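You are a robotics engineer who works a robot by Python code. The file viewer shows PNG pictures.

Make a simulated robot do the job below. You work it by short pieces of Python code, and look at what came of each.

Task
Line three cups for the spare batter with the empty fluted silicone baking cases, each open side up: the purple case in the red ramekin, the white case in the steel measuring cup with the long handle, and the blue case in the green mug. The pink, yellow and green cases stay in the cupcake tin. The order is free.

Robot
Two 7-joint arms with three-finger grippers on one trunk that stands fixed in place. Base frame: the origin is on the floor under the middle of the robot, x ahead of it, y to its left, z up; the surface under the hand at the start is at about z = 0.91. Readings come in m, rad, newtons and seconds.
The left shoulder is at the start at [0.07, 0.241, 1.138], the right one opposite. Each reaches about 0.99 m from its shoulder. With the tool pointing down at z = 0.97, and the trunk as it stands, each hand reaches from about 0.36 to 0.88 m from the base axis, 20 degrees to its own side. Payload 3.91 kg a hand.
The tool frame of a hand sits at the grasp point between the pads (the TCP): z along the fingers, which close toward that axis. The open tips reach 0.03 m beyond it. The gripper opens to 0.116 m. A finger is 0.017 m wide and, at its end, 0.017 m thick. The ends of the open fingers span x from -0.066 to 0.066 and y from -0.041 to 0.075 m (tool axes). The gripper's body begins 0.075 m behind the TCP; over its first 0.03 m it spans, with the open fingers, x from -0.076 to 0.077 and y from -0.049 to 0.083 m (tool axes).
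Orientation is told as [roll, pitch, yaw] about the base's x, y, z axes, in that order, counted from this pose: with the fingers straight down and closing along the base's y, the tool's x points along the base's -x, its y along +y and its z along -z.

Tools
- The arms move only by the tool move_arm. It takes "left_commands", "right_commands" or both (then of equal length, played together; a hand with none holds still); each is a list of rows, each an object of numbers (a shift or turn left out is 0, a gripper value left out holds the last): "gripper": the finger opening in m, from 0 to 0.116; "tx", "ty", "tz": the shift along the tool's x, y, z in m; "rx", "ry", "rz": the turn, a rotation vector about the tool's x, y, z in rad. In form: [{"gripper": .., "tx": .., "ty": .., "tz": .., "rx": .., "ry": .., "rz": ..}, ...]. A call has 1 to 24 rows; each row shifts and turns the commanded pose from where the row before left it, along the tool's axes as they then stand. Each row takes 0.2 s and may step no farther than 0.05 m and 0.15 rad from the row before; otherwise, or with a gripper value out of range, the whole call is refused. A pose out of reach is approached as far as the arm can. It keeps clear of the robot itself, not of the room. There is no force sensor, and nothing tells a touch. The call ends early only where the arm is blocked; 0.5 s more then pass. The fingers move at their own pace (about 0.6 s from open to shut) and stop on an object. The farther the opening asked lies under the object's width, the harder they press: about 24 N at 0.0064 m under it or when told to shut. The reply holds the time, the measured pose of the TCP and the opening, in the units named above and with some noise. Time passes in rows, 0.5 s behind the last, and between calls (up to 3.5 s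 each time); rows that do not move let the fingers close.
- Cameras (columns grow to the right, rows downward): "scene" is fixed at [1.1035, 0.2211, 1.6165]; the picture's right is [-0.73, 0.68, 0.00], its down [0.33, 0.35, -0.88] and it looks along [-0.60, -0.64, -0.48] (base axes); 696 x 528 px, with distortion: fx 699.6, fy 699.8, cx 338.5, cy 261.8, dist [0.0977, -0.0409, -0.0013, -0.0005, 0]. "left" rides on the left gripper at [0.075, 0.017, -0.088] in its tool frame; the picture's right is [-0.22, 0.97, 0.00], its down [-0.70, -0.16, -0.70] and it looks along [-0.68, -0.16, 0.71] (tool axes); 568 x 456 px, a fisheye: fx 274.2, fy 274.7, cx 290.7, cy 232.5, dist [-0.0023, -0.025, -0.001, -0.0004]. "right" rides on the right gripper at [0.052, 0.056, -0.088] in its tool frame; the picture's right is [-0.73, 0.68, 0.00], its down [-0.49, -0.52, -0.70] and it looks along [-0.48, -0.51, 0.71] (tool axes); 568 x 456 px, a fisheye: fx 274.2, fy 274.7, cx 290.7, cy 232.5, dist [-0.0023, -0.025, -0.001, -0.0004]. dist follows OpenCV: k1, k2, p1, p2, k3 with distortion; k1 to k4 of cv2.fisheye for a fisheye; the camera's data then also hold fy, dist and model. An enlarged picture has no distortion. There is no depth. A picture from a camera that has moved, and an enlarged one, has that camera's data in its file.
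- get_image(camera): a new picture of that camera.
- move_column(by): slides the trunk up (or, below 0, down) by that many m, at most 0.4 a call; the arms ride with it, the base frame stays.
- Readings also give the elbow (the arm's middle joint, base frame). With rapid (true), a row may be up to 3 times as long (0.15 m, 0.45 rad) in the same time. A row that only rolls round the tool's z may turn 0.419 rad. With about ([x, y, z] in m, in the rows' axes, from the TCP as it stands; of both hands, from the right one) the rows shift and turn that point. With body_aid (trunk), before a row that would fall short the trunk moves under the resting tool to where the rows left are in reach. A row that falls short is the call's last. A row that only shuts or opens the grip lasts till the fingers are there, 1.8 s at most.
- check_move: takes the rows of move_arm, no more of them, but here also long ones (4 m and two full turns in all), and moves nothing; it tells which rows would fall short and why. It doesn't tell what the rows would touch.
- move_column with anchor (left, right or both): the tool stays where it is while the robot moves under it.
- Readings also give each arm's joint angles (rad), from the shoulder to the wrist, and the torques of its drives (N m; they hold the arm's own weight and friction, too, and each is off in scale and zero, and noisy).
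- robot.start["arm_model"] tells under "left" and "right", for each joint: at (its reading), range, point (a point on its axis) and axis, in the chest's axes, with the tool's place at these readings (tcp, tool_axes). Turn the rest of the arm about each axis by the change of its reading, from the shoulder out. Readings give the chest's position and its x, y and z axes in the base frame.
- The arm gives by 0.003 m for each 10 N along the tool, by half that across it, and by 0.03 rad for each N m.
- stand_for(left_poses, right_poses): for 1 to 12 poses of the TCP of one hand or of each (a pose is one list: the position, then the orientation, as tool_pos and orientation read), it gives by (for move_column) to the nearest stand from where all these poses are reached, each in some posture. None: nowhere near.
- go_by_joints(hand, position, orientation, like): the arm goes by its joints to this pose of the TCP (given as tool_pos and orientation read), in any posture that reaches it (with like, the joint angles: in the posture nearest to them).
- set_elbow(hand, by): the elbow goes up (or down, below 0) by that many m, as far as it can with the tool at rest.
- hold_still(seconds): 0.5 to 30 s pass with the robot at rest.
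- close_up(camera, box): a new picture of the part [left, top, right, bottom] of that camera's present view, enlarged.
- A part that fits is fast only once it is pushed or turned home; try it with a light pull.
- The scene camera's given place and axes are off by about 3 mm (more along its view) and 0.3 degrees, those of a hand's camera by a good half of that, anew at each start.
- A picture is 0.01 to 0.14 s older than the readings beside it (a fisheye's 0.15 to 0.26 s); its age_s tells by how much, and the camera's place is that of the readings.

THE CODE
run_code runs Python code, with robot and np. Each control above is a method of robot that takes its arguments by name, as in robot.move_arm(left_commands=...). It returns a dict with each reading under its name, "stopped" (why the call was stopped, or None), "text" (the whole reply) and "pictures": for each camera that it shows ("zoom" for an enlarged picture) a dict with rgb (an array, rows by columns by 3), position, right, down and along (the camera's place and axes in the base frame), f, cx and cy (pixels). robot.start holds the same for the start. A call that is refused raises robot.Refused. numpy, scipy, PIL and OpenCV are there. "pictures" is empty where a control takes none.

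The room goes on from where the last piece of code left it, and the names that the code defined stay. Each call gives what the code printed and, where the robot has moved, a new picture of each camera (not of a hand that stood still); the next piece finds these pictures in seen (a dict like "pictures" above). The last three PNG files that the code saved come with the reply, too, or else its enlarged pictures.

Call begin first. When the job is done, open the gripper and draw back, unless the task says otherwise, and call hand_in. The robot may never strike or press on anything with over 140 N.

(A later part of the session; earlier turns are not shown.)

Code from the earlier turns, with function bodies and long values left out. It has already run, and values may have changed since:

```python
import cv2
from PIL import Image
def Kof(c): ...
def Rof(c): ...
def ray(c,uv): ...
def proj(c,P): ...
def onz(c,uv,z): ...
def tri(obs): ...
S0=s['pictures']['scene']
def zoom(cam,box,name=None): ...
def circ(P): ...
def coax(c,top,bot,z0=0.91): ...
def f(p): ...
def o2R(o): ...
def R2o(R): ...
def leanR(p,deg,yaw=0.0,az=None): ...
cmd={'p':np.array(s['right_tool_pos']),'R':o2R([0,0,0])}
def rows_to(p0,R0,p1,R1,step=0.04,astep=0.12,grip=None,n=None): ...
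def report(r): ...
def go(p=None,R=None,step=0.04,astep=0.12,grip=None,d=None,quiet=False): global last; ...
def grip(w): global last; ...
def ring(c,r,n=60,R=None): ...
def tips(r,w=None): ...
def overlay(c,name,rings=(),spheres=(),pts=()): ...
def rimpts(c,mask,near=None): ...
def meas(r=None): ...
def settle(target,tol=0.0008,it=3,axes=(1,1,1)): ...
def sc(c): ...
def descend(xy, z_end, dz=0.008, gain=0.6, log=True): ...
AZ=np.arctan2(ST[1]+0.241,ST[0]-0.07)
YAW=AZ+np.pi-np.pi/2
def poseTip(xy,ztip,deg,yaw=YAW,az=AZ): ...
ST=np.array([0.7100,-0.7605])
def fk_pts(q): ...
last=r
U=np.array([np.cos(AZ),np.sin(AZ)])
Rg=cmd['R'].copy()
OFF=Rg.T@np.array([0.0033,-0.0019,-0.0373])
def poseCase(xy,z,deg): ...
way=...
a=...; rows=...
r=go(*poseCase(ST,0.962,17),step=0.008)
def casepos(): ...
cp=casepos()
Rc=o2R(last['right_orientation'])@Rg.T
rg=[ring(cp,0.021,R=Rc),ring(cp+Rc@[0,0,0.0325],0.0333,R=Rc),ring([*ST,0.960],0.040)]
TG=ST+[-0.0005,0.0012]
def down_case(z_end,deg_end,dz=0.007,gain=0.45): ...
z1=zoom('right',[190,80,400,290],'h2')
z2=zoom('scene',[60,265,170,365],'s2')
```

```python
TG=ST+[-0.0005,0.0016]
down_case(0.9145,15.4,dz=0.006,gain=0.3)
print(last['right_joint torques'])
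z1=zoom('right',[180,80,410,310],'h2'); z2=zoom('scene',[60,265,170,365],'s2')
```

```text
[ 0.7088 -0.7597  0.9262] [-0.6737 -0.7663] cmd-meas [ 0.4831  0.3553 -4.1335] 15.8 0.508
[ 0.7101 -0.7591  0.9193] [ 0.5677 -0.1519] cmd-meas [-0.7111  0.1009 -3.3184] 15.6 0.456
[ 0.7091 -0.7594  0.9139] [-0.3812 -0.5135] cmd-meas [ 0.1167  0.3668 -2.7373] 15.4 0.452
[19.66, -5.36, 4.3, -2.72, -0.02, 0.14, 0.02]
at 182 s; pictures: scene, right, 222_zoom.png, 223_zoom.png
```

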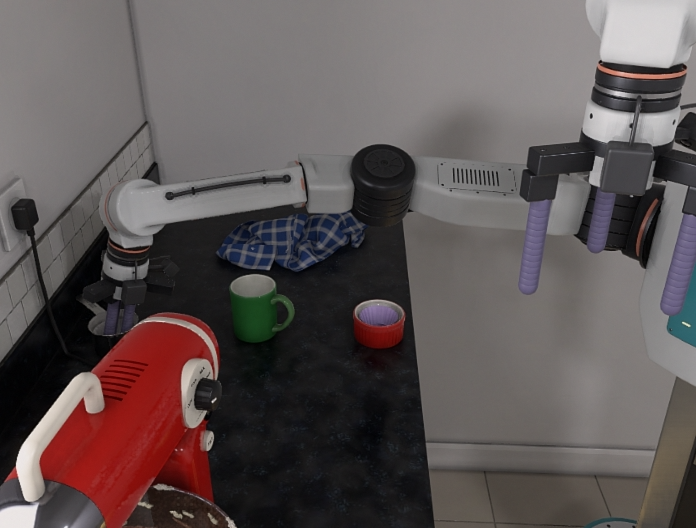

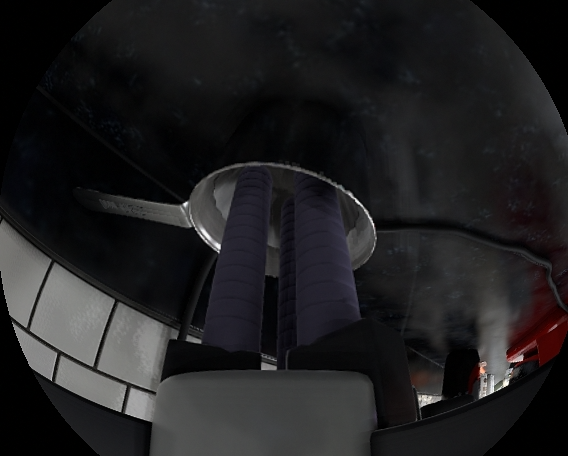

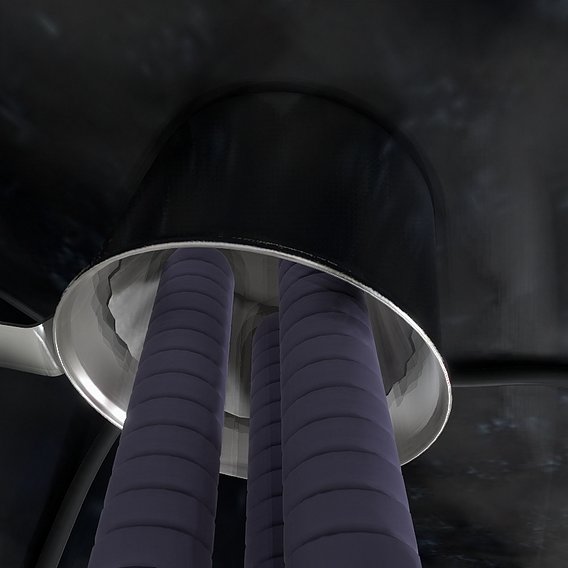

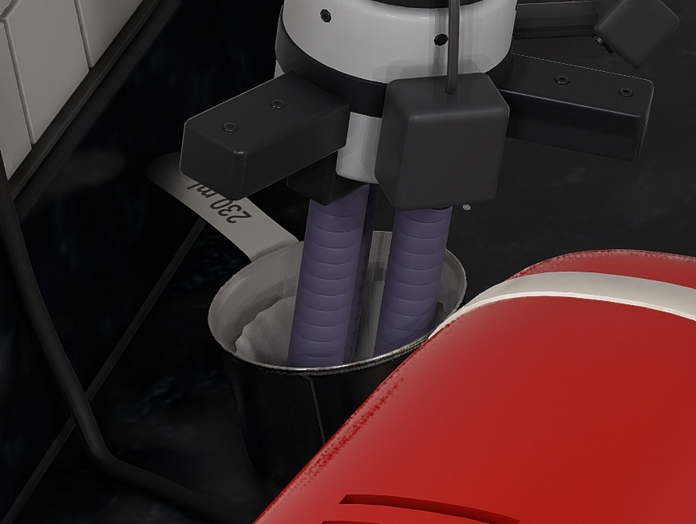

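```python
grip(0.0)
c_cmd=cmd['p']+cmd['R']@OFF
go(*poseCase(c_cmd[:2]-0.001*U,c_cmd[2]+0.025,16.2),step=0.005)
go(*poseCase(c_cmd[:2]-0.004*U,c_cmd[2]+0.07,18.5),step=0.01)
r=go(*poseTip([0.70,-0.752],1.03,21),step=0.015)
c=r['pictures']['right'] if 'right' in r['pictures'] else robot.get_image(camera='right')['pictures']['right']
uv=proj(c,[*ST,0.95])
zs1=zoom('right',[uv[0]-80,uv[1]-80,uv[0]+80,uv[1]+80],'st2'); z2=zoom('scene',[60,265,170,365],'s2')
overlay(zs1,'o1.png',rings=[ring([*ST,0.960],0.040),ring([*ST,0.9445],0.0333)])
Image.fromarray(zs1['rgb']).save('o2.png');Image.fromarray(z2['rgb']).save('o3.png')
```

```text
t 187.4 pos [ 0.7057 -0.7569  0.951 ] err [-0.0167  0.0332  2.5373] rot err [ 0.0006 -0.0008  0.0043] w 0.0087 stopped None elbow [0.3215, -0.513, 1.1794]
t 189.0 pos [ 0.7054 -0.7554  0.976 ] err [0.8632 0.5749 2.597 ] rot err [0.0005 0.0006 0.0033] w 0.0087 stopped None elbow [0.3135, -0.5185, 1.1927]
t 190.6 pos [ 0.7017 -0.7527  1.0221] err [0.6483 0.4443 3.9092] rot err [-0.003   0.001   0.0023] w 0.0087 stopped None elbow [0.2928, -0.5308, 1.2141]
t 192.3 pos [ 0.6935 -0.7469  1.0543] err [-0.5193  0.2424  4.228 ] rot err [-0.0011  0.0003  0.0053] w 0.0087 stopped None elbow [0.2656, -0.5428, 1.2301]
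at 193 s; pictures: scene, right, o1.png, o2.png, o3.png
```

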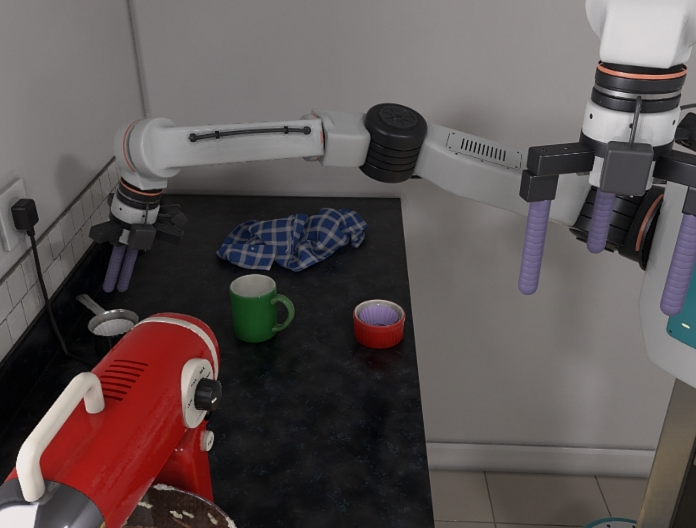

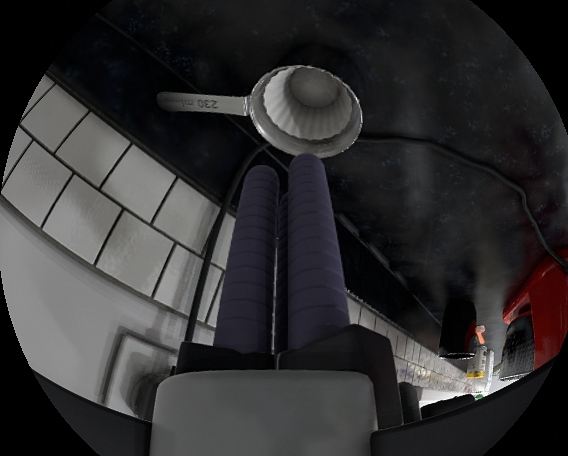

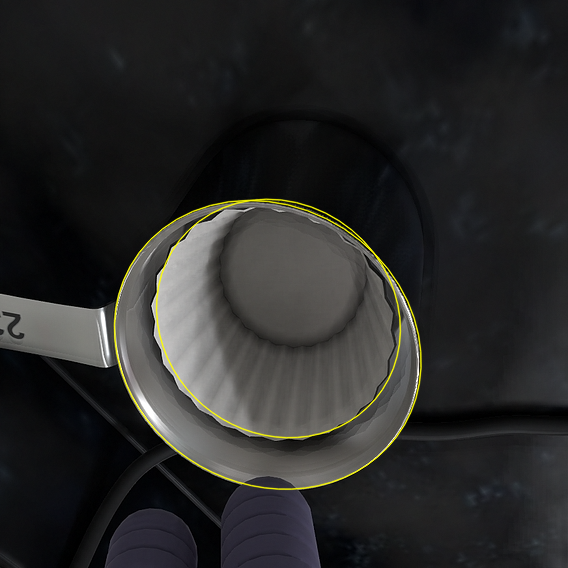

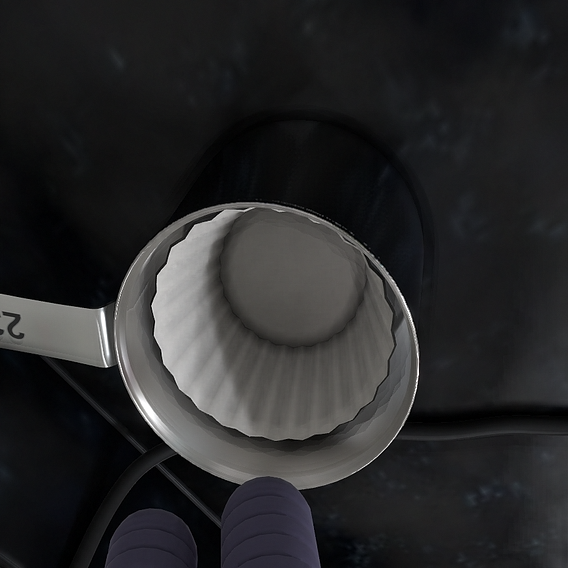

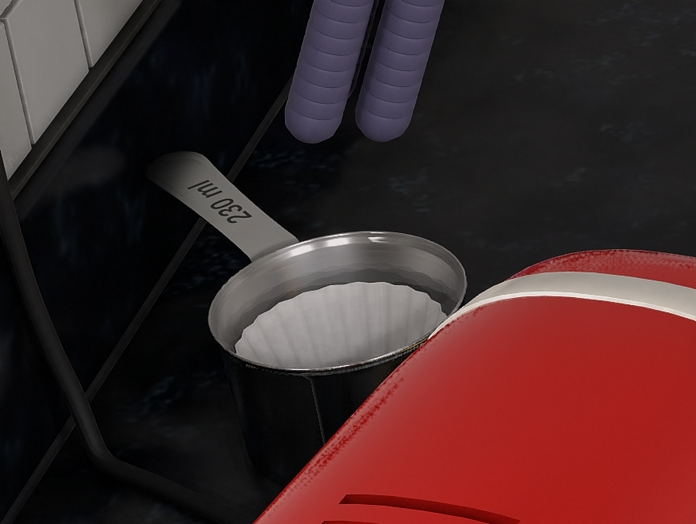

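```python
go(*poseTip([0.62,-0.70],1.10,19),step=0.025)
go([0.53,-0.66,1.19],o2R([0,0,0]),step=0.025,astep=0.1)
zm=zoom('right',[222,0,362,140],'mfin')
go([0.44,-0.60,1.25],step=0.03,grip=0.116)
robot.hold_still(seconds=2.0)
a=robot.get_image(camera='scene')['pictures']['scene']
d=np.abs(cv2.GaussianBlur(a['rgb'],(5,5),0).astype(int)-cv2.GaussianBlur(S0['rgb'],(5,5),0).astype(int)).max(2)
zl=zoom('left',[320,255,430,335],'tin')
Image.fromarray(zm['rgb']).save('o1.png');Image.fromarray(np.clip(d*4,0,255).astype(np.uint8)).save('o2.png');Image.fromarray(zl['rgb']).save('o3.png')
```

```text
t 196.4 pos [ 0.6173 -0.6952  1.1209] err [2.7334 0.387  0.5714] rot err [-0.0016 -0.0005  0.0043] w 0.0087 stopped None elbow [0.1831, -0.5827, 1.2375]
t 199.1 pos [ 0.5288 -0.6598  1.1935] err [-1.2  0.2  3.5] rot err [ 0.    -0.001  0.003] w 0.0087 stopped None elbow [0.1672, -0.57, 1.2923]
t 205.3 pos [ 0.4395 -0.6012  1.2532] err [-0.5 -1.2  3.2] rot err [-0.     0.001  0.005] w 0.116 stopped None elbow [0.2521, -0.2539, 1.4656]
at 207 s; pictures: scene, right, o1.png, o2.png, o3.png
```

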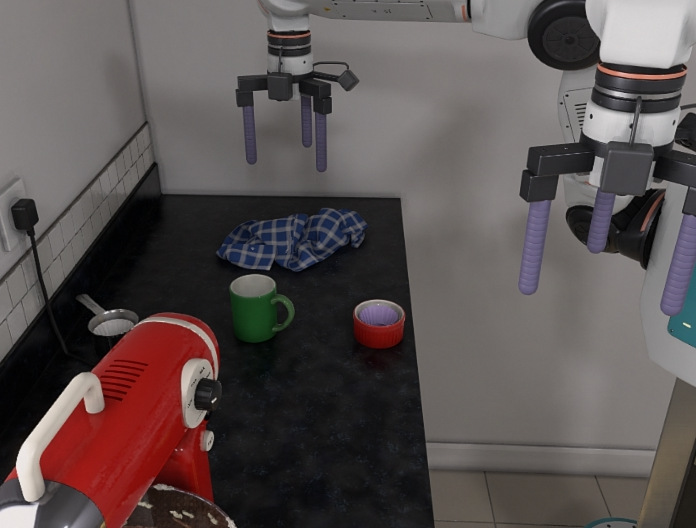

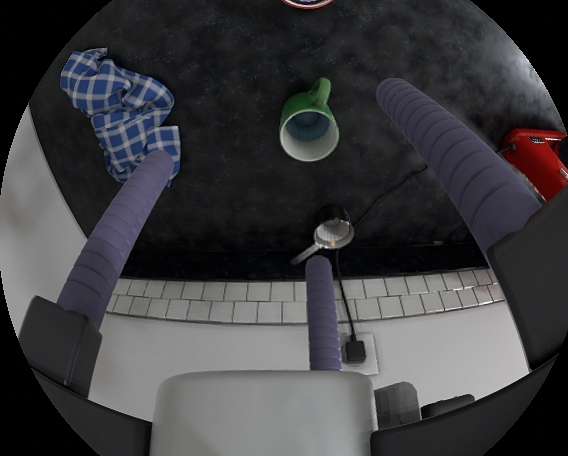

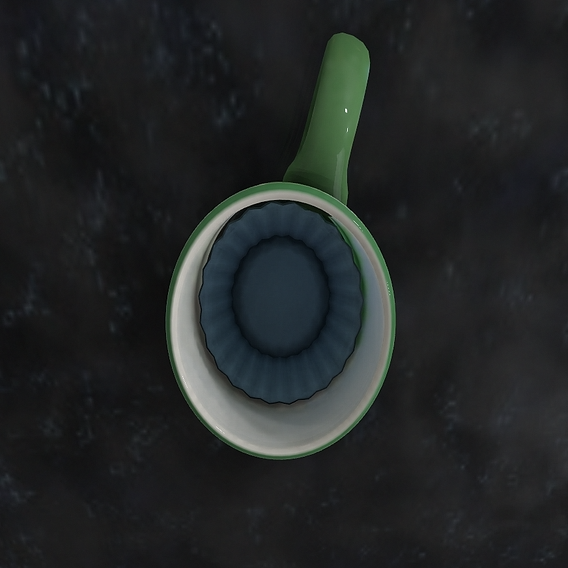

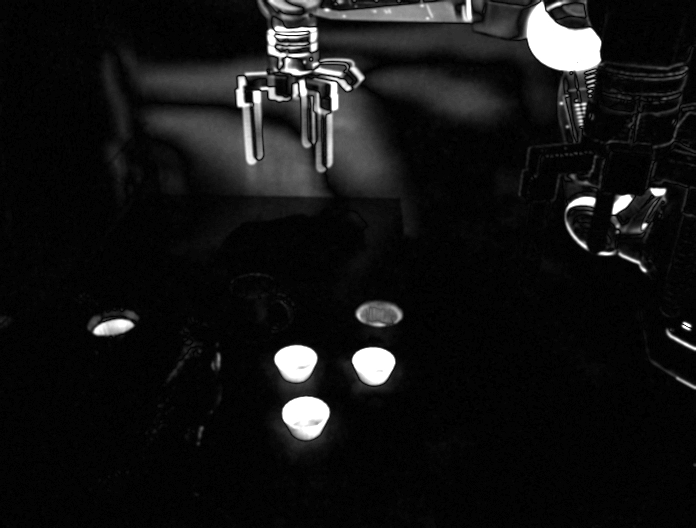

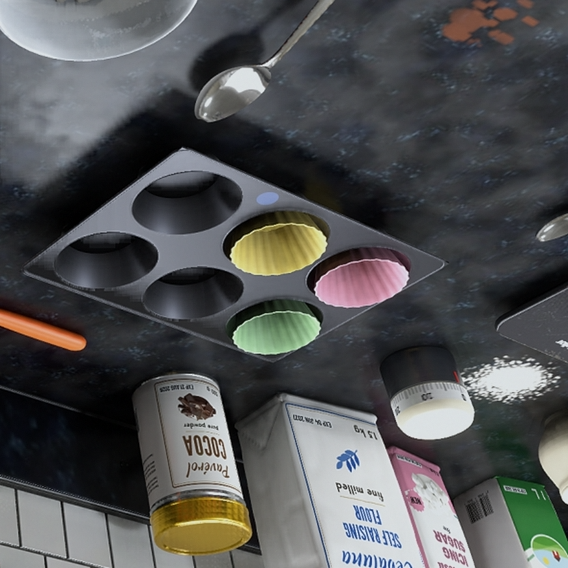

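Request:
hand_in()

```text
Handed in.
```

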